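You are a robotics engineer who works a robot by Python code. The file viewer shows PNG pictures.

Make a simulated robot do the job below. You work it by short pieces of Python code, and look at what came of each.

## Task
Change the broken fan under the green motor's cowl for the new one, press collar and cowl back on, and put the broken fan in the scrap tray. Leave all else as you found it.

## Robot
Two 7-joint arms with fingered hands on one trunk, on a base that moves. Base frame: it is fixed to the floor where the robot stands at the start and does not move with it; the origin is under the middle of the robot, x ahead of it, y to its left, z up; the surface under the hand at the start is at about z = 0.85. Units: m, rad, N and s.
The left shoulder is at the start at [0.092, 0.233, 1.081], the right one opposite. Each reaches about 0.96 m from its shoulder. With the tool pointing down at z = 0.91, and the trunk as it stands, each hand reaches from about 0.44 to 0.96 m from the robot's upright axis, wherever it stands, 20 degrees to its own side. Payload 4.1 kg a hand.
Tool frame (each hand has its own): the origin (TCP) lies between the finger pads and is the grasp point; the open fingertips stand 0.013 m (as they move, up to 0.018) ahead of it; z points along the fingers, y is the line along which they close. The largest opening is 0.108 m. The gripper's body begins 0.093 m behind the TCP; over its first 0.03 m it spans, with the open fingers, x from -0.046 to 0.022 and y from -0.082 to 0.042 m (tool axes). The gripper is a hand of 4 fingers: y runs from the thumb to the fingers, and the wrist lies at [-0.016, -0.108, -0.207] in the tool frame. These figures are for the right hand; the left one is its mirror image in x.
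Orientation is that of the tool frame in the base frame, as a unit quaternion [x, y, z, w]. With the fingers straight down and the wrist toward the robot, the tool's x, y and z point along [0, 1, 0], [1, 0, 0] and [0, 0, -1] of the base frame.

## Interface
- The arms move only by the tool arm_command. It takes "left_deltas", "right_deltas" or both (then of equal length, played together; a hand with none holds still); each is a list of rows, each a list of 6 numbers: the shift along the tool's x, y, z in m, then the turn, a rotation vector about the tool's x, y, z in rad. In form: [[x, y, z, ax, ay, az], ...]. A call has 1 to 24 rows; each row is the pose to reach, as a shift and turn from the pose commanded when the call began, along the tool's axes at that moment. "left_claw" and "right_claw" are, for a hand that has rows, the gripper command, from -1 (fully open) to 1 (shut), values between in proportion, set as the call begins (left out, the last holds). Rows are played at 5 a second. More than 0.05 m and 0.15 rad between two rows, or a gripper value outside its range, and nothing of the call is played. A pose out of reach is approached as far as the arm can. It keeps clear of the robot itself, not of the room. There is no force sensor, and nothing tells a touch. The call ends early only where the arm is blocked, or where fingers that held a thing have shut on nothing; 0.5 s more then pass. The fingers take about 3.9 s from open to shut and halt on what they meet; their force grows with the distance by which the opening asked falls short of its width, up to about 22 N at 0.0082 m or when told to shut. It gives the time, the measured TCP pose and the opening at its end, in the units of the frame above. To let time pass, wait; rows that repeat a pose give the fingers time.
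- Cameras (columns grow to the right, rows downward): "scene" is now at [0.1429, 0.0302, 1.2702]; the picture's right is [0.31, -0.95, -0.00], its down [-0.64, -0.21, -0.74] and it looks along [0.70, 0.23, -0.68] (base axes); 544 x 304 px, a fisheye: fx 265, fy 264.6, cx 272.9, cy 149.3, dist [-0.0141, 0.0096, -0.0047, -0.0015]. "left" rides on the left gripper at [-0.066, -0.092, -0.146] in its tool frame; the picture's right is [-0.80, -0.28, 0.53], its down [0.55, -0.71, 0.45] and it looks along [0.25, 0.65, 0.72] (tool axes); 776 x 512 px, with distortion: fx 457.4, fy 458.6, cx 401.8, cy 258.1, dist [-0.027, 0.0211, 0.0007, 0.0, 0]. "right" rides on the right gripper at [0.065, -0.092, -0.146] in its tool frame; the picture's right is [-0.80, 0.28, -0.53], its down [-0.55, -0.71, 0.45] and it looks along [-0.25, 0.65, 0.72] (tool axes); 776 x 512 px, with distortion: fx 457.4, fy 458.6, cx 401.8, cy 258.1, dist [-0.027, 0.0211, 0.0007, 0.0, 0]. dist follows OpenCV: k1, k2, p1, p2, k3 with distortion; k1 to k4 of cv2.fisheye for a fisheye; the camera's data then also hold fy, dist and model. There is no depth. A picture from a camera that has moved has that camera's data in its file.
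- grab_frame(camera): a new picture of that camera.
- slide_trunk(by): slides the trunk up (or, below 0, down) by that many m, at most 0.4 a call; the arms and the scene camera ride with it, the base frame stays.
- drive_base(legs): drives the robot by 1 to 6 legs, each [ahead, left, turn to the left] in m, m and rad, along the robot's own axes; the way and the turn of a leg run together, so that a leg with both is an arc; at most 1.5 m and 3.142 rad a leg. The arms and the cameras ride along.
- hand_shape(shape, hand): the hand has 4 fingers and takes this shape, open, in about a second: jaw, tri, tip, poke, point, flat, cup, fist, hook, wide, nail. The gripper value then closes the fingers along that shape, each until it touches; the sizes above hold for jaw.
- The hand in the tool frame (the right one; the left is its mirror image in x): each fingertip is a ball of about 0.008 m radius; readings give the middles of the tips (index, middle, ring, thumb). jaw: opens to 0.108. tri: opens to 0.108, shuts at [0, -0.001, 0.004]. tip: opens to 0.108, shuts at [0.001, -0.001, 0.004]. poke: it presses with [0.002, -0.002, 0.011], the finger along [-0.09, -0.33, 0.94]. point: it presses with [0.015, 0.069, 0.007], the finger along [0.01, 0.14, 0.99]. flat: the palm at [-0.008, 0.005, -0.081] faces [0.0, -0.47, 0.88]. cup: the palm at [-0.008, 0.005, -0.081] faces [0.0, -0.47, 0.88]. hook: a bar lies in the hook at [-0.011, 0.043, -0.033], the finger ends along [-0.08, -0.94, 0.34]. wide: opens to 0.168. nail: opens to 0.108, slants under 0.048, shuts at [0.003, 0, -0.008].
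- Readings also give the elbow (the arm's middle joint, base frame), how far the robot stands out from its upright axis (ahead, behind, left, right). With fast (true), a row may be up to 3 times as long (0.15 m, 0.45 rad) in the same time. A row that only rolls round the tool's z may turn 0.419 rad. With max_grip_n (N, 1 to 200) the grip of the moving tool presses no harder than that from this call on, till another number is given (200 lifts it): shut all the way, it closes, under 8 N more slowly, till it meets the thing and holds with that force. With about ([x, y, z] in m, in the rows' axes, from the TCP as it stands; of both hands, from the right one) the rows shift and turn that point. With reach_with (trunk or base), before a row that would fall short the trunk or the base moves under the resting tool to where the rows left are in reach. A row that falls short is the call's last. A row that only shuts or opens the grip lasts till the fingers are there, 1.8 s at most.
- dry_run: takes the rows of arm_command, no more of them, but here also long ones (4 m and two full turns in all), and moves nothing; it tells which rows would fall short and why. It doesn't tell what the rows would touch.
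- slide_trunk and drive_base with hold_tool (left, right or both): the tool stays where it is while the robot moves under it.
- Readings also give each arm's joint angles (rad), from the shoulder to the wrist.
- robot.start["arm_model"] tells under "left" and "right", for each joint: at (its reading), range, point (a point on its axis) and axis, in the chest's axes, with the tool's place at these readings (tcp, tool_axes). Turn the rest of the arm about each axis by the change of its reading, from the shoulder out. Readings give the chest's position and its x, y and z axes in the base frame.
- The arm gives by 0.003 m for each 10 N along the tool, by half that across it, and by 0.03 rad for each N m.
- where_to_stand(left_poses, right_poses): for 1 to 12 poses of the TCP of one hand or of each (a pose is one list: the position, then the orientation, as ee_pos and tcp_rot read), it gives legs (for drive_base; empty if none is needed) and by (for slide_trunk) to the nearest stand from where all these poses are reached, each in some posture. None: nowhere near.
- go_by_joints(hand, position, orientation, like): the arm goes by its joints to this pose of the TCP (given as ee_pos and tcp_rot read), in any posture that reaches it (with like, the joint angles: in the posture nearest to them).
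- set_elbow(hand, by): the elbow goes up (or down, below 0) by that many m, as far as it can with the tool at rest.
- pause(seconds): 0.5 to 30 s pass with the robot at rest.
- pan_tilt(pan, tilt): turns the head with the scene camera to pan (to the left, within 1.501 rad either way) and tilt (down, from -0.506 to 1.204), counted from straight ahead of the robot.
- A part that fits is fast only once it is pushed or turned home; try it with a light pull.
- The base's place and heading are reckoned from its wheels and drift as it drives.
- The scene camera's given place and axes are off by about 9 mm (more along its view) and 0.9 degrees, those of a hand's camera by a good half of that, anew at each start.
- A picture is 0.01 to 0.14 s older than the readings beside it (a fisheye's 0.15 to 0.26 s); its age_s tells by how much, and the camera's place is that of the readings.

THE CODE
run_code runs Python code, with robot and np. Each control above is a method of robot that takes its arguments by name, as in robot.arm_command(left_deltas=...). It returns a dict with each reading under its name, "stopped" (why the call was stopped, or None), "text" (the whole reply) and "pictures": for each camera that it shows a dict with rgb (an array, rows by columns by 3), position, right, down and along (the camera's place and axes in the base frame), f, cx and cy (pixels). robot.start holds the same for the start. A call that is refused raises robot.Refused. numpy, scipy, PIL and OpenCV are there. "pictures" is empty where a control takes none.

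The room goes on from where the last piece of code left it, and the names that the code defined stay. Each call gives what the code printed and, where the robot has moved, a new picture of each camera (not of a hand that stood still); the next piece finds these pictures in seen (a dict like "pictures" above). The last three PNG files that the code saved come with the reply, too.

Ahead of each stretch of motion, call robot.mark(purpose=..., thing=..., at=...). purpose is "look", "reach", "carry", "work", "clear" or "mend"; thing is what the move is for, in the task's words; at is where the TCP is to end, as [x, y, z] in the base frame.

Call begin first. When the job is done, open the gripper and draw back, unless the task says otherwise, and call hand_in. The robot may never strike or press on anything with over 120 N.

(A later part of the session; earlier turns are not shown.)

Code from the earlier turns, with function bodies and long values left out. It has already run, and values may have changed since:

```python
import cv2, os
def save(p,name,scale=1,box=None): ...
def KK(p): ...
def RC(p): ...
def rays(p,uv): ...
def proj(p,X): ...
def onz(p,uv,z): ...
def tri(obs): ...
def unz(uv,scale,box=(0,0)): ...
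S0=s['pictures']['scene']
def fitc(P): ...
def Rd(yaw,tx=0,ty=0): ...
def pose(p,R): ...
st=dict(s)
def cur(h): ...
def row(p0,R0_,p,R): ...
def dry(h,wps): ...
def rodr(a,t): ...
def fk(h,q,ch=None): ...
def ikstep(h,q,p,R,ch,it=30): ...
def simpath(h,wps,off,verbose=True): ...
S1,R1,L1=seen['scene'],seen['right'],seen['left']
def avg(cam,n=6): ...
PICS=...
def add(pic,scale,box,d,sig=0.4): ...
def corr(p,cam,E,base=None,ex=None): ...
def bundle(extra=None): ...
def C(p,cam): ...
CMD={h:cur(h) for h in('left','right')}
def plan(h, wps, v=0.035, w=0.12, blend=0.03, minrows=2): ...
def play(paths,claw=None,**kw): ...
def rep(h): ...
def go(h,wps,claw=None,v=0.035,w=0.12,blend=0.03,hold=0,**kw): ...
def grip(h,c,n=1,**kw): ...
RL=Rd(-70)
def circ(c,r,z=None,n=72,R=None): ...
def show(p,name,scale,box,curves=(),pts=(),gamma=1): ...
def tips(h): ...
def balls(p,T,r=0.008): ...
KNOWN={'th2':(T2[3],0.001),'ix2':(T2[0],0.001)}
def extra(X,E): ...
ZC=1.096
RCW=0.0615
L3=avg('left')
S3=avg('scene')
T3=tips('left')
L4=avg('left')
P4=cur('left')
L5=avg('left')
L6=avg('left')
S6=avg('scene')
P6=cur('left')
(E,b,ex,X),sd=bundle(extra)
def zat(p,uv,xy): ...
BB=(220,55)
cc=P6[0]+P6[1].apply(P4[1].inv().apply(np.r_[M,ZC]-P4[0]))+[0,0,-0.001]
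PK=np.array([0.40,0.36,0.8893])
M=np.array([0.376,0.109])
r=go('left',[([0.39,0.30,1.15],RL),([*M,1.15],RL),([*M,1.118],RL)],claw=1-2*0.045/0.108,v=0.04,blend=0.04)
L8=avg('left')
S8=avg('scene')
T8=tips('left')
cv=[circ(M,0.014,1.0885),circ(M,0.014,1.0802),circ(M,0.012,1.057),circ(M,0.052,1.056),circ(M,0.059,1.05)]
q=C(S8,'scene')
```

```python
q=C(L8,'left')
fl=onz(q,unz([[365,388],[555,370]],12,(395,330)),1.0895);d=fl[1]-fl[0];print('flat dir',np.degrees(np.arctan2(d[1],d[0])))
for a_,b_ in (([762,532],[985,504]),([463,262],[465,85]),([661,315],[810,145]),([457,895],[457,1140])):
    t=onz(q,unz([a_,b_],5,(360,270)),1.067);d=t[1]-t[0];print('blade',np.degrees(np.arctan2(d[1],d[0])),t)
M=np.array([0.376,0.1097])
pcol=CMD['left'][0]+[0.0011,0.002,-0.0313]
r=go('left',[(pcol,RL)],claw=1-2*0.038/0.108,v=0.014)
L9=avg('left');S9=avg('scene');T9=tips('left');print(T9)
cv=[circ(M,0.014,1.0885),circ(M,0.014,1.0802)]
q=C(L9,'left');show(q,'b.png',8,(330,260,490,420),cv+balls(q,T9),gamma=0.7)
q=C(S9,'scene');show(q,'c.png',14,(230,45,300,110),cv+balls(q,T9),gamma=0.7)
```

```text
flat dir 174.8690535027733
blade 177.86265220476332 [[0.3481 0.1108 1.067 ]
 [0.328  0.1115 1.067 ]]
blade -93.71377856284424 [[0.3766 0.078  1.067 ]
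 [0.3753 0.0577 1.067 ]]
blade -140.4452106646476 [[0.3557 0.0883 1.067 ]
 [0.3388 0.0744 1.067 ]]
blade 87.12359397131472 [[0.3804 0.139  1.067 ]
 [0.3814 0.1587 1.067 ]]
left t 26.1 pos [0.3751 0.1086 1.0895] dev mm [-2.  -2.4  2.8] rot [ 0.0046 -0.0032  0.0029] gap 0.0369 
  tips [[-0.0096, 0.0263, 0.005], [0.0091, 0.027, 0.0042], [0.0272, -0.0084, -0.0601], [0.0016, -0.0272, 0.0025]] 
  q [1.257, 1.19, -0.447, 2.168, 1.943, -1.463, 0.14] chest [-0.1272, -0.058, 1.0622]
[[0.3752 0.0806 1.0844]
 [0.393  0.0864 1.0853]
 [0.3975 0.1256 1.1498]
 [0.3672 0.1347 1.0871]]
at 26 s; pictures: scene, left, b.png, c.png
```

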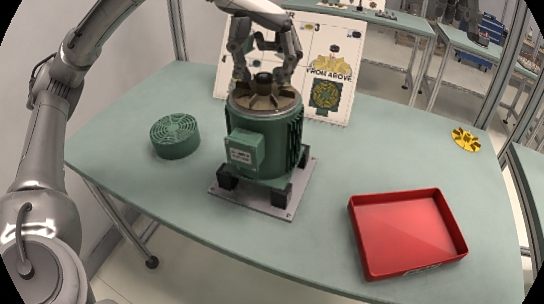

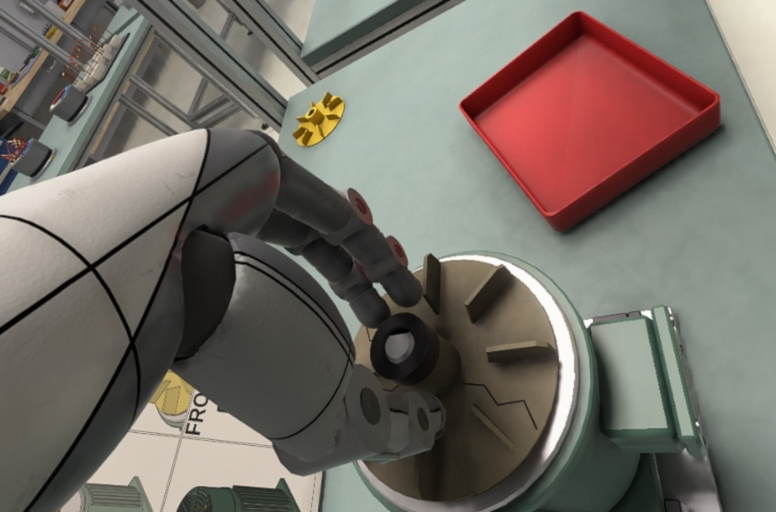

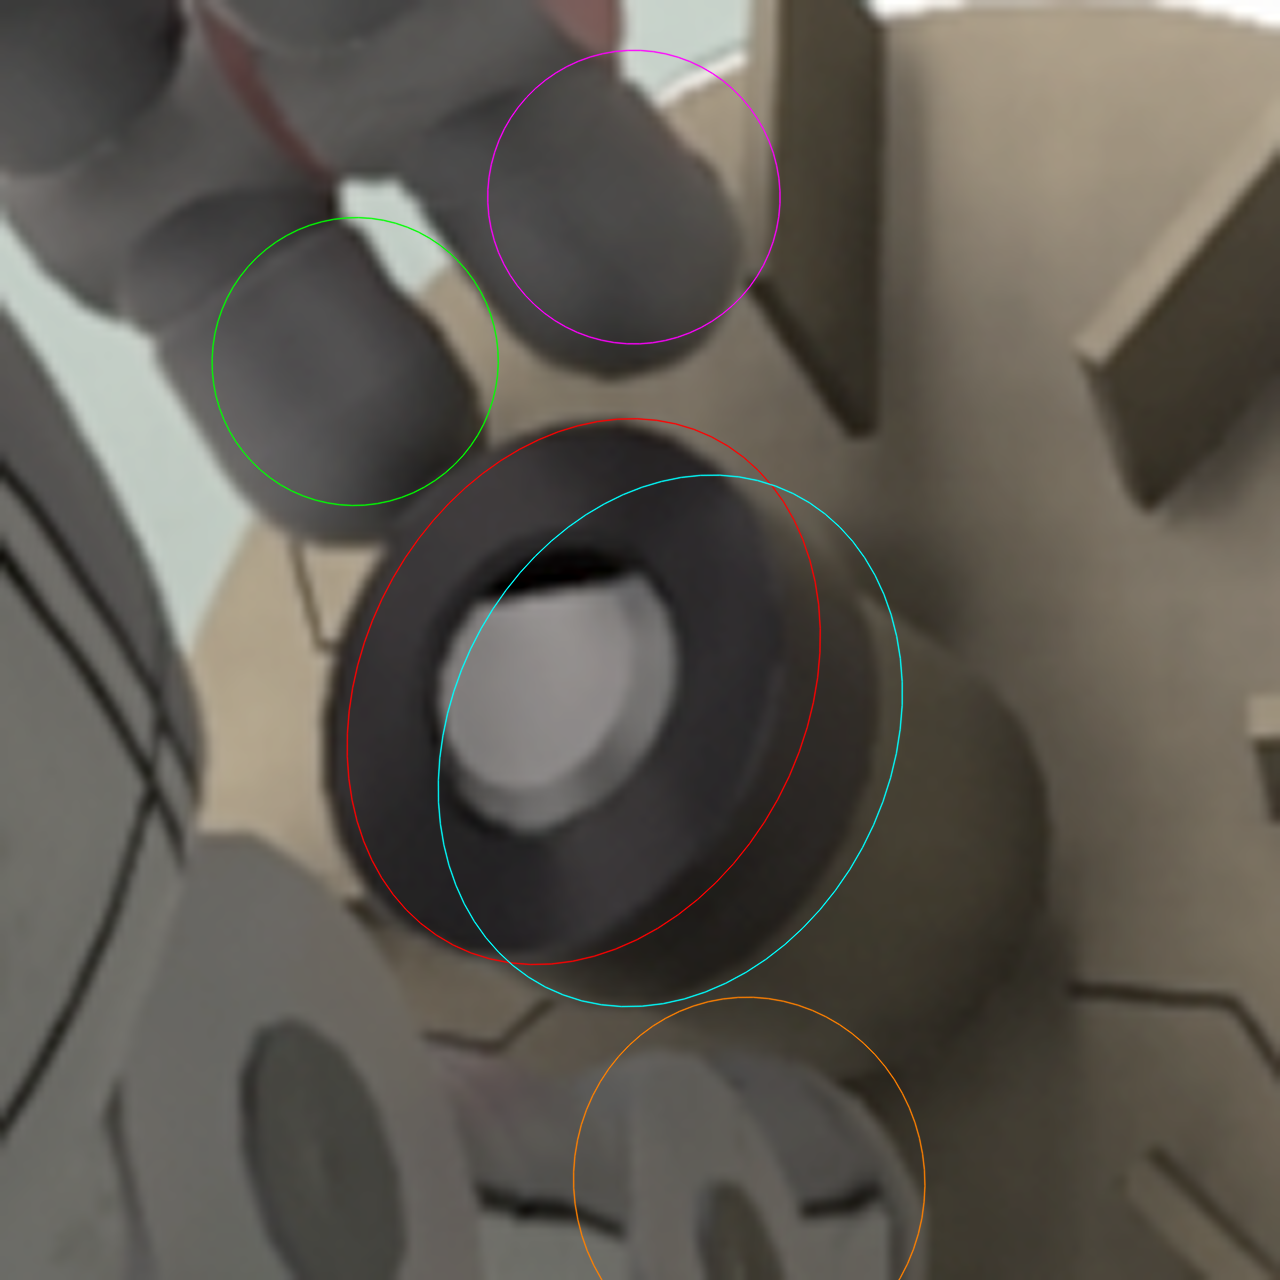

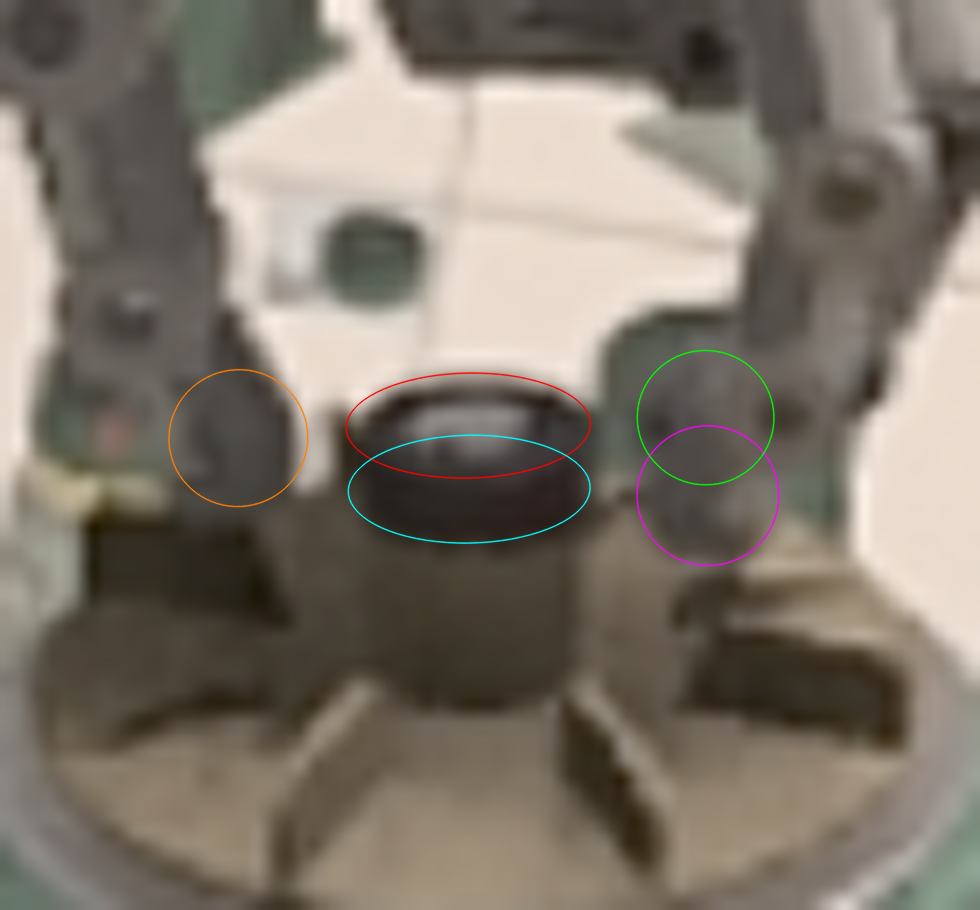

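```python
pcol=pcol+[0.0007,0.0008,-0.0018]
r=play({'left':[(pcol,RL)]*2},{'left':1})
r=grip('left',1)
L10=avg('left');S10=avg('scene');P10=cur('left');T10=tips('left');print(T10)
q=C(L10,'left');show(q,'b.png',8,(330,260,490,420),cv+balls(q,T10),gamma=0.7)
q=C(S10,'scene');show(q,'c.png',14,(230,45,300,110),cv+balls(q,T10),gamma=0.7)
robot.mark(purpose='work',thing="collar",at=(pcol+[0,0,0.02]).tolist())
r=go('left',[(pcol+[0,0,0.02],RL)],v=0.004)
L11=avg('left');S11=avg('scene');P11=cur('left')
show(C(L11,'left'),'a.png',8,(330,260,490,420),gamma=0.7)
```

```text
left t 27.0 pos [0.3767 0.108  1.0873] dev mm [-1.1 -3.8  2.4] rot [ 0.005  -0.0052  0.0029] gap 0.0195 
  tips [[-0.0103, 0.0175, 0.0056], [0.0089, 0.0181, 0.0056], [0.0272, -0.0084, -0.0601], [0.001, -0.0213, 0.0027]] 
  q [1.251, 1.192, -0.447, 2.169, 1.939, -1.459, 0.138] chest [-0.1284, -0.06, 1.0619]
left t 27.7 pos [0.3762 0.1103 1.0866] dev mm [-1.6 -1.5  1.7] rot [ 0.0046 -0.0032  0.0049] gap 0.0181 
  tips [[-0.0094, 0.0163, 0.0055], [0.0093, 0.0177, 0.0042], [0.0273, -0.0075, -0.0666], [0.0011, -0.0184, 0.0033]] 
  q [1.251, 1.192, -0.447, 2.169, 1.939, -1.459, 0.138] chest [-0.1281, -0.0597, 1.0619]
[[0.3731 0.0918 1.081 ]
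 [0.3911 0.0969 1.0824]
 [0.399  0.1265 1.1533]
 [0.3709 0.128  1.0834]]
left t 29.7 pos [0.3758 0.11   1.1065] dev mm [-2.  -1.8  1.6] rot [ 0.005  -0.0052  0.0029] gap 0.0174 
  tips [[-0.0094, 0.0163, 0.0055], [0.0081, 0.0154, 0.0039], [0.0264, -0.0036, -0.0707], [0.0011, -0.0184, 0.0033]] 
  q [1.297, 1.185, -0.442, 2.133, 1.967, -1.492, 0.141] chest [-0.1285, -0.0595, 1.0619]
at 30 s; pictures: scene, left, b.png, c.png, a.png
```

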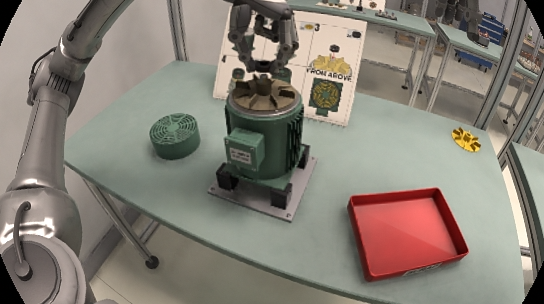

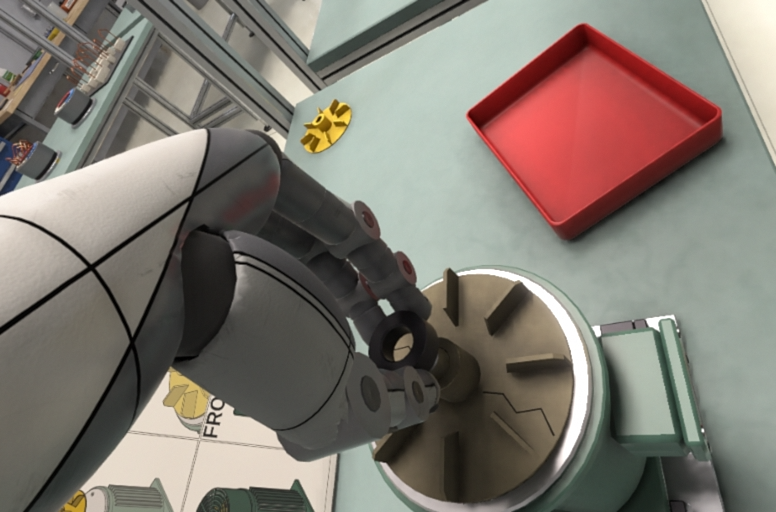

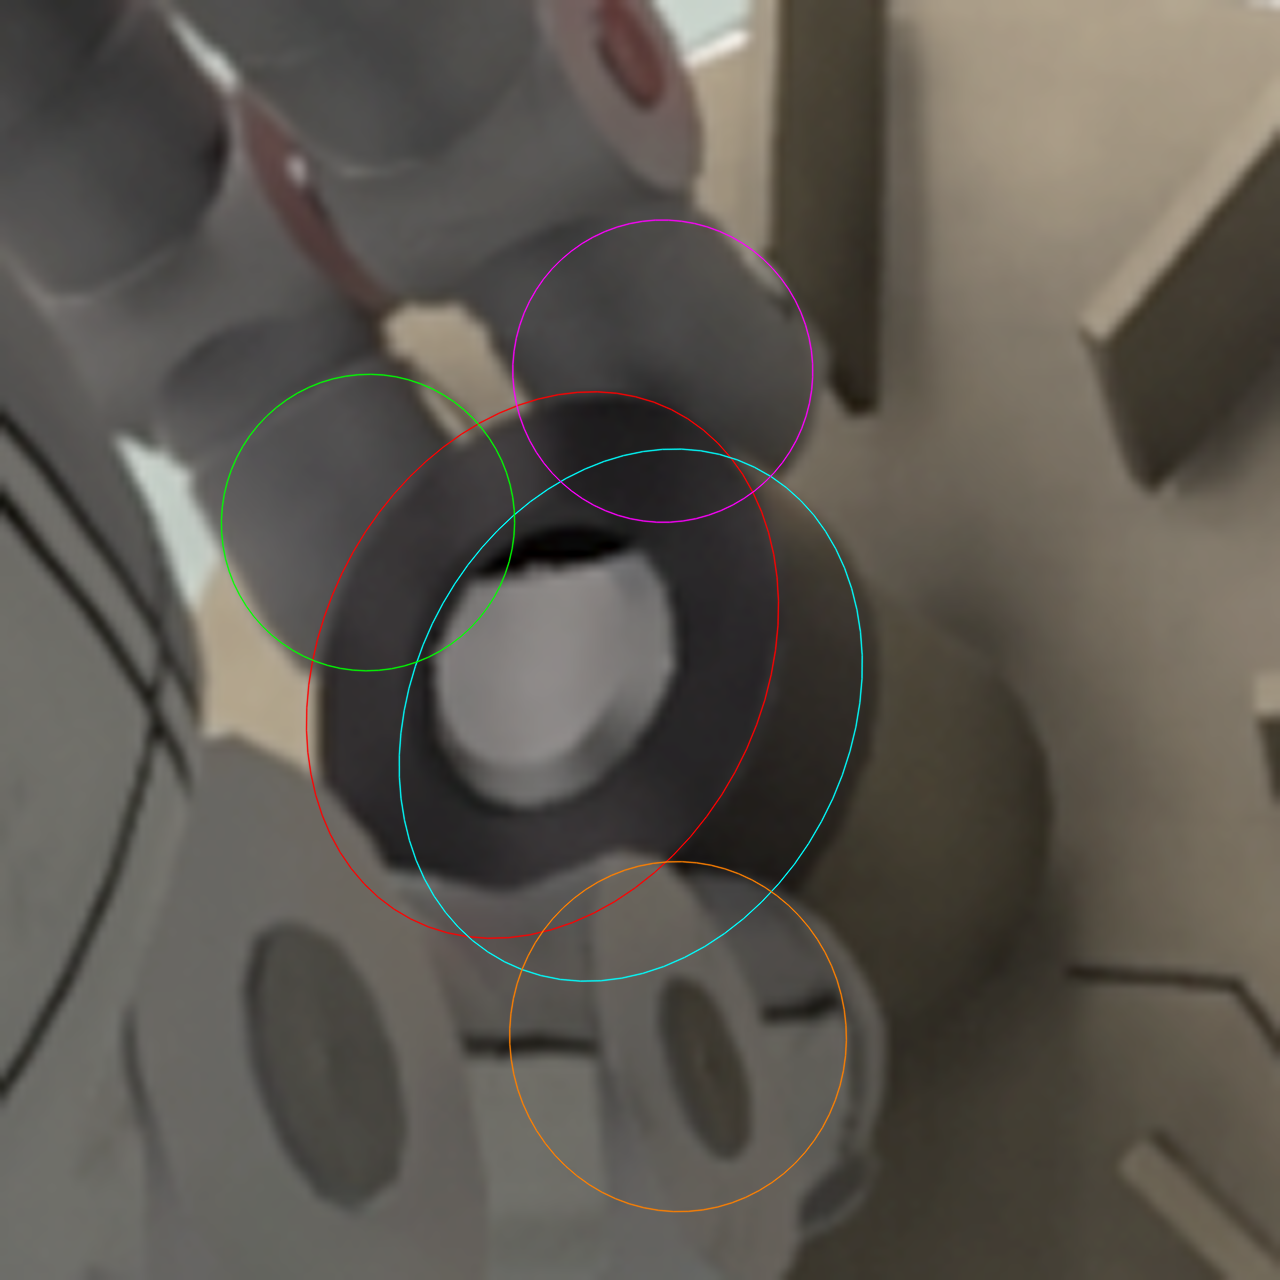

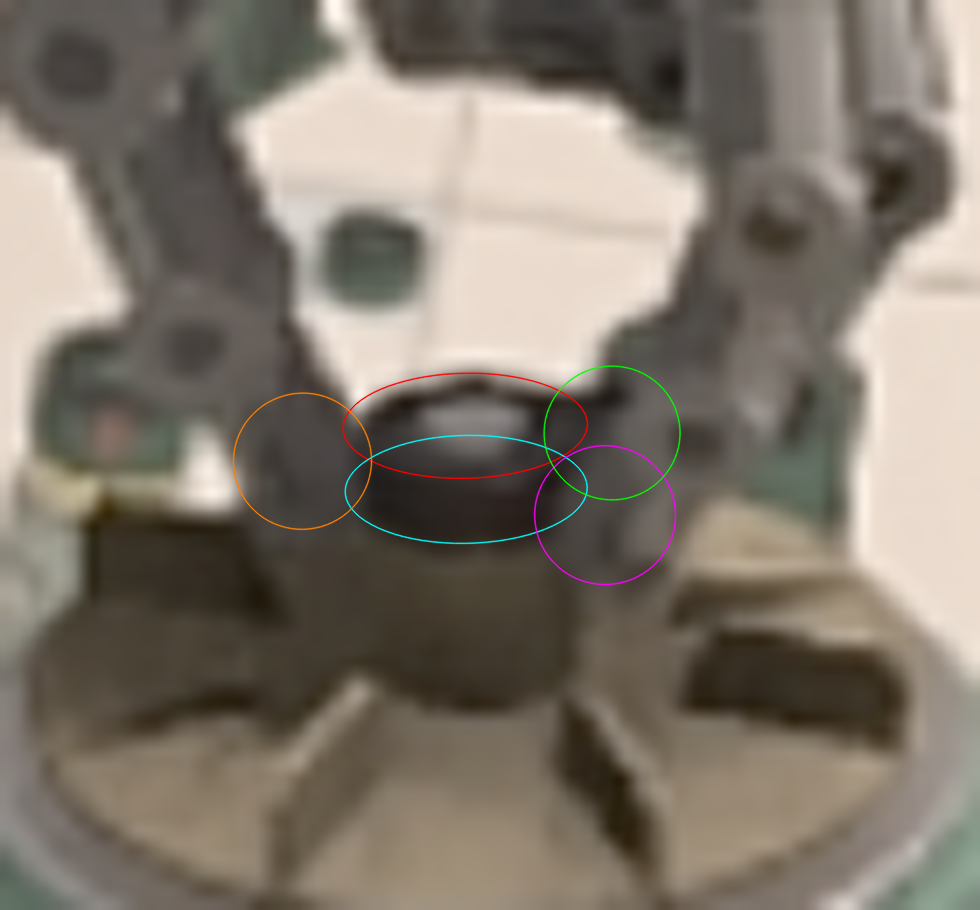

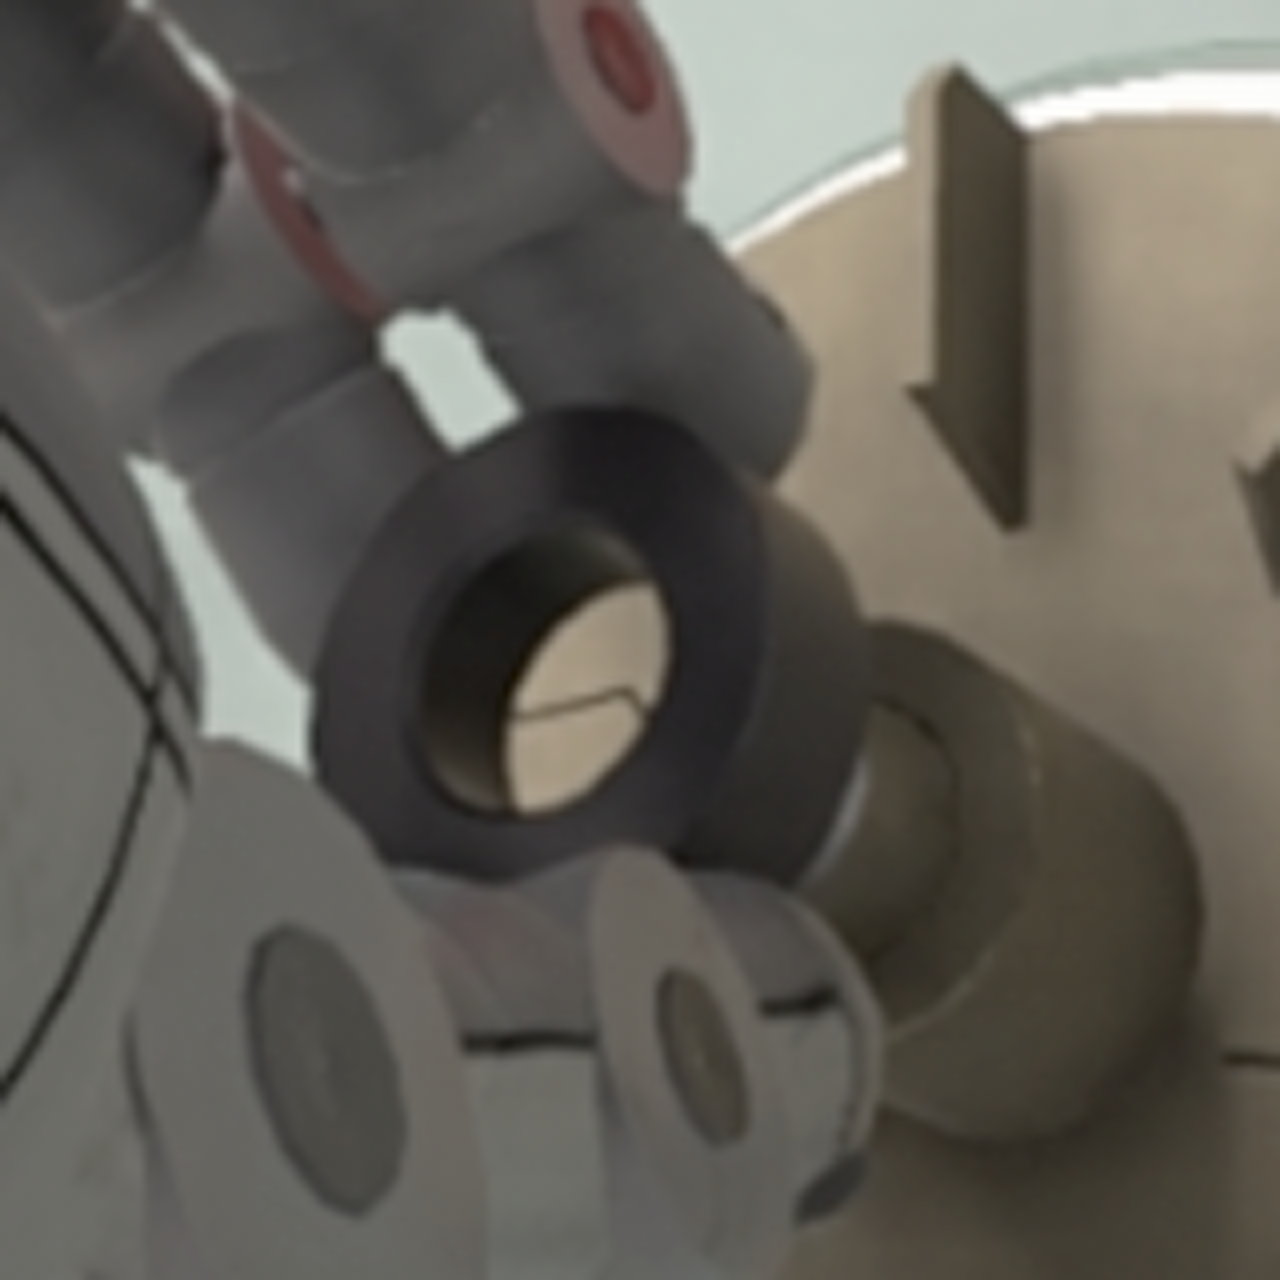

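```python
def rect(p,c,z,half,n=400,R=None):
    g=np.linspace(half,-half,n);xx,yy=np.meshgrid(g,g,indexing='ij')   # up = +x, left = +y
    P=np.c_[xx.ravel(),yy.ravel(),np.zeros(n*n)]
    if R is not None: P=R.apply(P)
    uv=proj(p,P+np.r_[c[:2],z]).reshape(n,n,2).astype(np.float32)
    return cv2.remap(p['rgb'],uv[...,0],uv[...,1],cv2.INTER_CUBIC)
F=onz(C(L3,'left'),unz([420,410],14,(280,90)),0.875)[0];print(F)
ims=[rect(C(p,'left'),F,0.875,0.03,300) for p in (L3,L4,L5,L8,L9,L10,L11)]
ref=cv2.cvtColor(ims[0],cv2.COLOR_RGB2GRAY).astype(np.float32);acc=[]
for im in ims:
    W=np.eye(2,3,dtype=np.float32);g=cv2.cvtColor(im,cv2.COLOR_RGB2GRAY).astype(np.float32)
    _,W=cv2.findTransformECC(ref,g,W,cv2.MOTION_TRANSLATION,(3,200,1e-6),None,15)
    acc.append(cv2.warpAffine(im,W,(300,300),flags=cv2.INTER_LINEAR+cv2.WARP_INVERSE_MAP))
a=np.mean(acc,0).astype(np.uint8)
Fs=onz(corr(S0,'scene',E,b),unz([415,272],12,(460,145)),0.875)[0];print(Fs)
save(np.hstack([a,rect(corr(S0,'scene',E,b),Fs,0.875,0.03,300)]),'a.png',2)
save(rect(C(L3,'left'),F,0.852,0.07,400),'b.png',2)
def camat(h,p,R):
    base={'left':L11,'right':R1}[h];sg=-1 if h=='left' else 1
    q=dict(base);q['position']=np.array(p)+R.apply([sg*0.0655,-0.092,-0.146])
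    q['right']=R.apply([-0.8,sg*0.28,-sg*0.53]);q['down']=R.apply([-sg*0.55,-0.71,0.45]);q['along']=R.apply([-sg*0.25,0.65,0.72]);return q
for p,y in (([0.43,0.26,1.10],-85),([0.43,0.26,1.11],-80),([0.42,0.26,1.12],-75),([0.44,0.26,1.09],-85)):
    print(p,y,proj(camat('left',p,Rd(y)),[[*M,1.089],[*M,1.12],[*M,1.05]]).round(),camat('left',p,Rd(y))['position'])
```

```text
[ 0.7006 -0.4385  0.875 ]
[ 0.6974 -0.4354  0.875 ]
[0.43, 0.26, 1.1] -85 [[432.  90.]
 [404.  49.]
 [462. 133.]] [0.3567 0.3459 1.246 ]
[0.43, 0.26, 1.11] -80 [[461.  94.]
 [436.  53.]
 [488. 137.]] [0.3495 0.3392 1.256 ]
[0.42, 0.26, 1.12] -75 [[475. 108.]
 [451.  68.]
 [500. 148.]] [0.3329 0.3319 1.266 ]
[0.44, 0.26, 1.09] -85 [[439.  67.]
 [410.  22.]
 [468. 114.]] [0.3667 0.3459 1.236 ]
at 30 s; pictures: a.png, b.png
```

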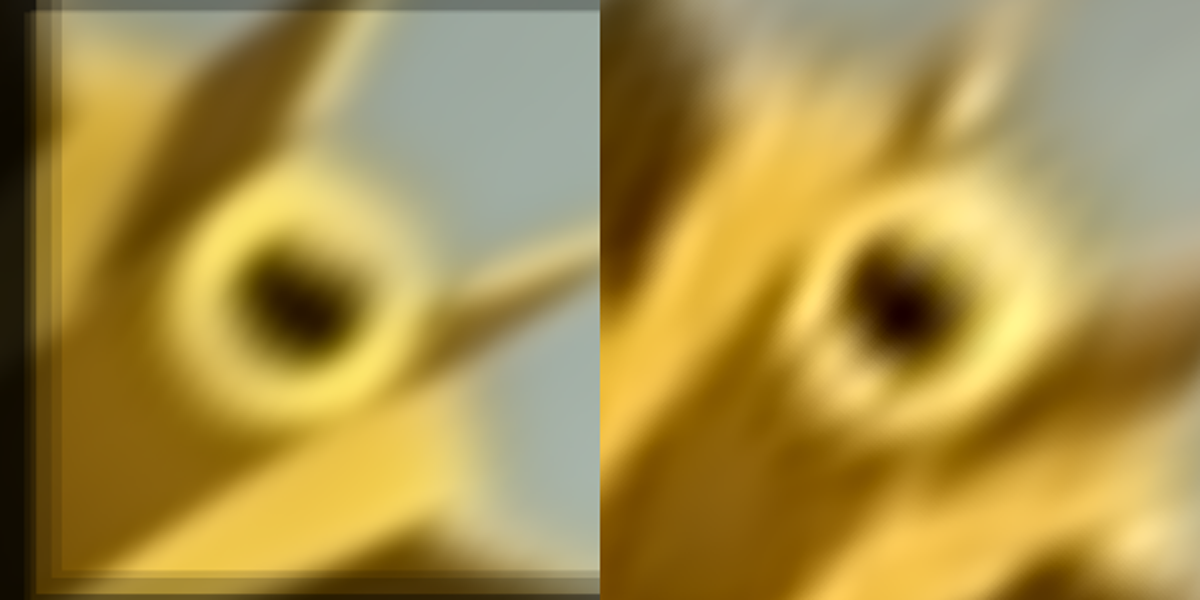

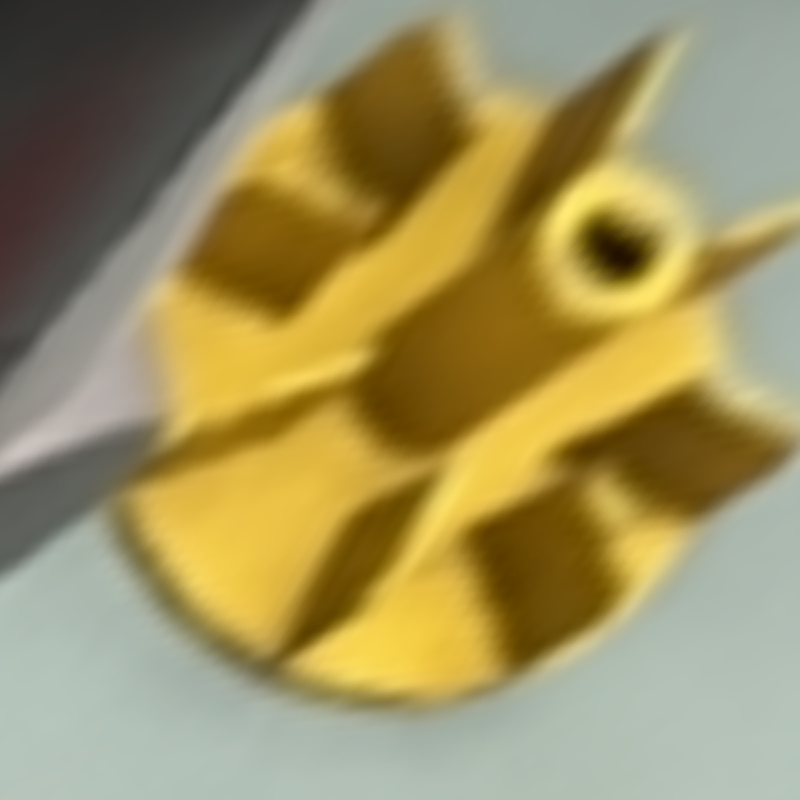

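```python
F=np.array([0.699,-0.437])
for ym in (-45,-35,-25,-15):
    print('motor yaw',ym)
    yf=ym+66
    simpath('right',[('',[*M,1.15],Rd(ym)),('motor',[*M,1.075],Rd(ym)),('up',[*M,1.14],Rd(ym)),('',[0.36,-0.2,1.1],Rd(20)),('tray',[0.33,-0.2,0.88],Rd(30)),('',[*F,0.98],Rd(yf)),('fan',[*F,0.87],Rd(yf))],np.zeros(3))
    print(dry('right',[([*M,1.15],Rd(ym)),([*M,1.075],Rd(ym))]))
    print(dry('right',[([*F,0.95],Rd(yf)),([*F,0.87],Rd(yf))]))
```

```text
motor yaw -45
   right motor [ 2.38  0.21 -1.72  1.15 -1.23  1.72 -1.12] err 0.000 margin 0.28 j6 elbow [ 0.22 -0.14  1.34]
   right up [ 2.49  0.22 -1.79  1.03 -1.12  1.76 -1.26] err 0.000 margin 0.25 j6 elbow [ 0.19 -0.14  1.37]
   right tray [ 1.8   1.29 -1.71  2.33 -1.97  0.85 -2.02] err 0.000 margin 0.18 j4 elbow [ 0.19 -0.57  1.23]
   right fan [ 1.24  0.88 -0.86  0.61 -1.56  1.06 -3.  ] err 0.195 margin 0.00 j7 elbow [ 0.28 -0.5   1.05]
right hand would fall short: row 1, 2 (row 1: the arm would meet the other arm; short by 0.07 m and 0.192 rad; the last pose is in reach with the trunk moved by 0.1 m; with reach_with the robot looks for a place from which the rows are in reach)
right hand would fall short: row 1, 2 (row 1: joint 7 at its end (1 is at the shoulder); short by 0.138 m and 0.105 rad; another posture of the arm reaches the last pose; with reach_with the robot looks for a place from which the rows are in reach)
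motor yaw -35
   right motor [ 2.34  0.26 -1.63  1.23 -1.33  1.68 -1.21] err 0.000 margin 0.33 j6 elbow [ 0.23 -0.17  1.34]
   right up [ 2.46  0.28 -1.69  1.12 -1.23  1.7  -1.35] err 0.000 margin 0.30 j6 elbow [ 0.2  -0.16  1.37]
   right tray [ 1.77  1.29 -1.66  2.33 -1.97  0.87 -2.04] err 0.000 margin 0.18 j4 elbow [ 0.19 -0.57  1.22]
   right fan [ 1.32  0.77 -0.81  0.27 -1.46  1.16 -3.  ] err 0.335 margin 0.00 j7 elbow [ 0.31 -0.46  1.06]
right hand would fall short: row 1, 2 (row 1: the arm would meet the other arm; short by 0.067 m and 0.14 rad; the last pose is in reach with the trunk moved by 0.1 m; with reach_with the robot looks for a place from which the rows are in reach)
right hand would fall short: row 1, 2 (row 1: joint 7 at its end (1 is at the shoulder); short by 0.182 m and 0.192 rad; another posture of the arm reaches the last pose; with reach_with the robot looks for a place from which the rows are in reach)
motor yaw -25
   right motor [ 2.3   0.31 -1.55  1.31 -1.43  1.64 -1.31] err 0.000 margin 0.37 j6 elbow [ 0.24 -0.19  1.33]
   right up [ 2.41  0.33 -1.6   1.2  -1.32  1.65 -1.44] err 0.000 margin 0.35 j6 elbow [ 0.21 -0.19  1.36]
   right tray [ 1.72  1.3  -1.61  2.33 -1.97  0.89 -2.06] err 0.000 margin 0.18 j4 elbow [ 0.19 -0.57  1.21]
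   right fan [ 1.47  0.68 -1.61  0.23 -0.59  1.48 -3.  ] err 0.452 margin 0.00 j7 elbow [ 0.33 -0.41  1.08]
right hand would fall short: row 1, 2 (row 1: the arm would meet the other arm; short by 0.06 m and 0.087 rad; the last pose is in reach with the trunk moved by 0.1 m; with reach_with the robot looks for a place from which the rows are in reach)
right hand would fall short: row 1, 2 (row 1: joint 7 at its end (1 is at the shoulder); short by 0.216 m and 0.314 rad; another posture of the arm reaches the last pose; with reach_with the robot looks for a place from which the rows are in reach)
motor yaw -15
   right motor [ 2.25  0.35 -1.48  1.38 -1.52  1.59 -1.42] err 0.000 margin 0.42 j6 elbow [ 0.25 -0.21  1.32]
   right up [ 2.36  0.38 -1.52  1.27 -1.4   1.6  -1.55] err 0.000 margin 0.40 j6 elbow [ 0.22 -0.21  1.36]
   right tray [ 1.68  1.3  -1.56  2.33 -1.96  0.92 -2.08] err 0.000 margin 0.18 j4 elbow [ 0.19 -0.58  1.2 ]
   right fan [ 1.65  0.42 -1.11  0.03 -1.33  1.36 -3.  ] err 0.603 margin 0.00 j4 elbow [ 0.34 -0.3   1.13]
right hand would fall short: row 1, 2 (row 1: the arm would meet the other arm; short by 0.051 m and 0.052 rad; another posture of the arm reaches the last pose; with reach_with the robot looks for a place from which the rows are in reach)
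right hand would fall short: row 1, 2 (row 1: joint 7 at its end (1 is at the shoulder); short by 0.243 m and 0.436 rad; another posture of the arm reaches the last pose; with reach_with the robot looks for a place from which the rows are in reach)
at 30 s; pictures: scene
```

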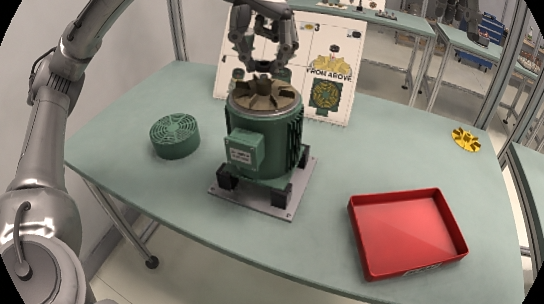

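```python
PS=np.array([0.46,0.35,1.09]);RS=Rd(-85,-12)
print(proj(camat('left',PS,RS),[[*M,1.089],[*M,1.12],[*M,1.05]]).round(),camat('left',PS,RS)['position'])
wl=[(pcol+[0,0,0.045],RL),([0.42,0.24,1.13],Rd(-78,-6)),(PS,RS)]
print(dry('left',wl))
RB=Rd(-3)
robot.mark(purpose='reach',thing="broken fan",at=[*M,1.078])
r=robot.hand_shape(shape='tri',hand='right');st.update(r)
pl=plan('left',wl,v=0.04)
pr=plan('right',[([M[0],M[1]-0.01,1.17],RB),([*M,1.122],RB)],v=0.03,blend=0.04)
print(len(pl),len(pr))
r=play({'left':pl,'right':pr},{'right':1-2*0.04/0.108})
```

```text
[[463.  43.]
 [441.   6.]
 [488.  85.]] [0.3843 0.4642 1.2137]
every row is in reach
9 13
left t 34.5 pos [0.4591 0.3482 1.0951] dev mm [-0.9 -1.8  5.1] rot [-0.0009 -0.0034 -0.0045] gap 0.0174 
  tips [[-0.0094, 0.0163, 0.0055], [0.0081, 0.0154, 0.0039], [0.0264, -0.0036, -0.0707], [0.0018, -0.0182, 0.0015]] 
  q [1.08, 1.258, -0.225, 1.396, 2.197, -1.831, -0.787] chest [-0.1273, -0.0569, 1.0631]
right t 34.5 pos [0.3737 0.1082 1.1242] dev mm [-2.3 -1.5  2.2] rot [-0.0028  0.0001 -0.0028] gap 0.0384 
  tips [[0.0086, 0.0282, 0.006], [-0.0105, 0.028, 0.0046], [-0.0264, -0.0075, -0.0596], [-0.0019, -0.0278, 0.0032]] 
  q [2.143, 0.408, -1.215, 1.403, -1.663, 1.7, -1.648] chest [-0.1273, -0.0569, 1.0631]
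at 34 s; pictures: scene, right, left
```

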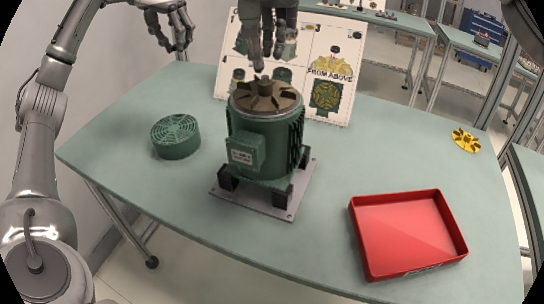

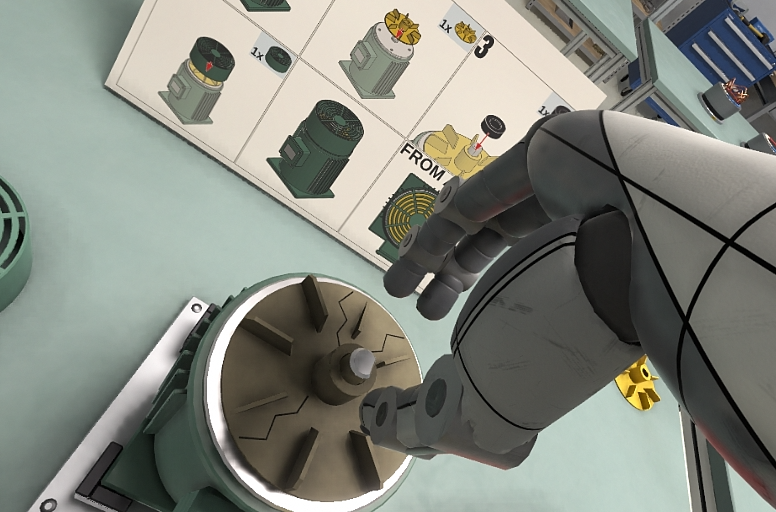

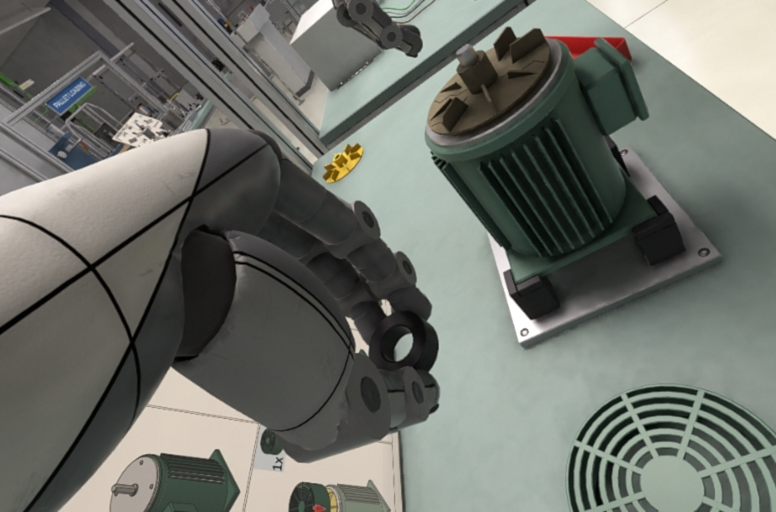

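```python
L12=avg('left');R12=avg('right');S12=avg('scene');P12=cur('right');T12=tips('right')
cv=[circ(M,0.007,1.0895),circ(M,0.012,1.080),circ(M,0.012,1.057),circ(M,0.0535,1.056),circ(M,0.059,1.05)]
q=C(R12,'right');show(q,'a.png',6,(190,255,450,512),cv+balls(q,T12),gamma=0.7)
q=C(L12,'left');show(q,'b.png',8,(380,0,590,170),cv+balls(q,T12),gamma=0.7)
save(R12,'c.png',14,(605,345,670,420))
```

```text
at 34 s; pictures: a.png, b.png, c.png
```

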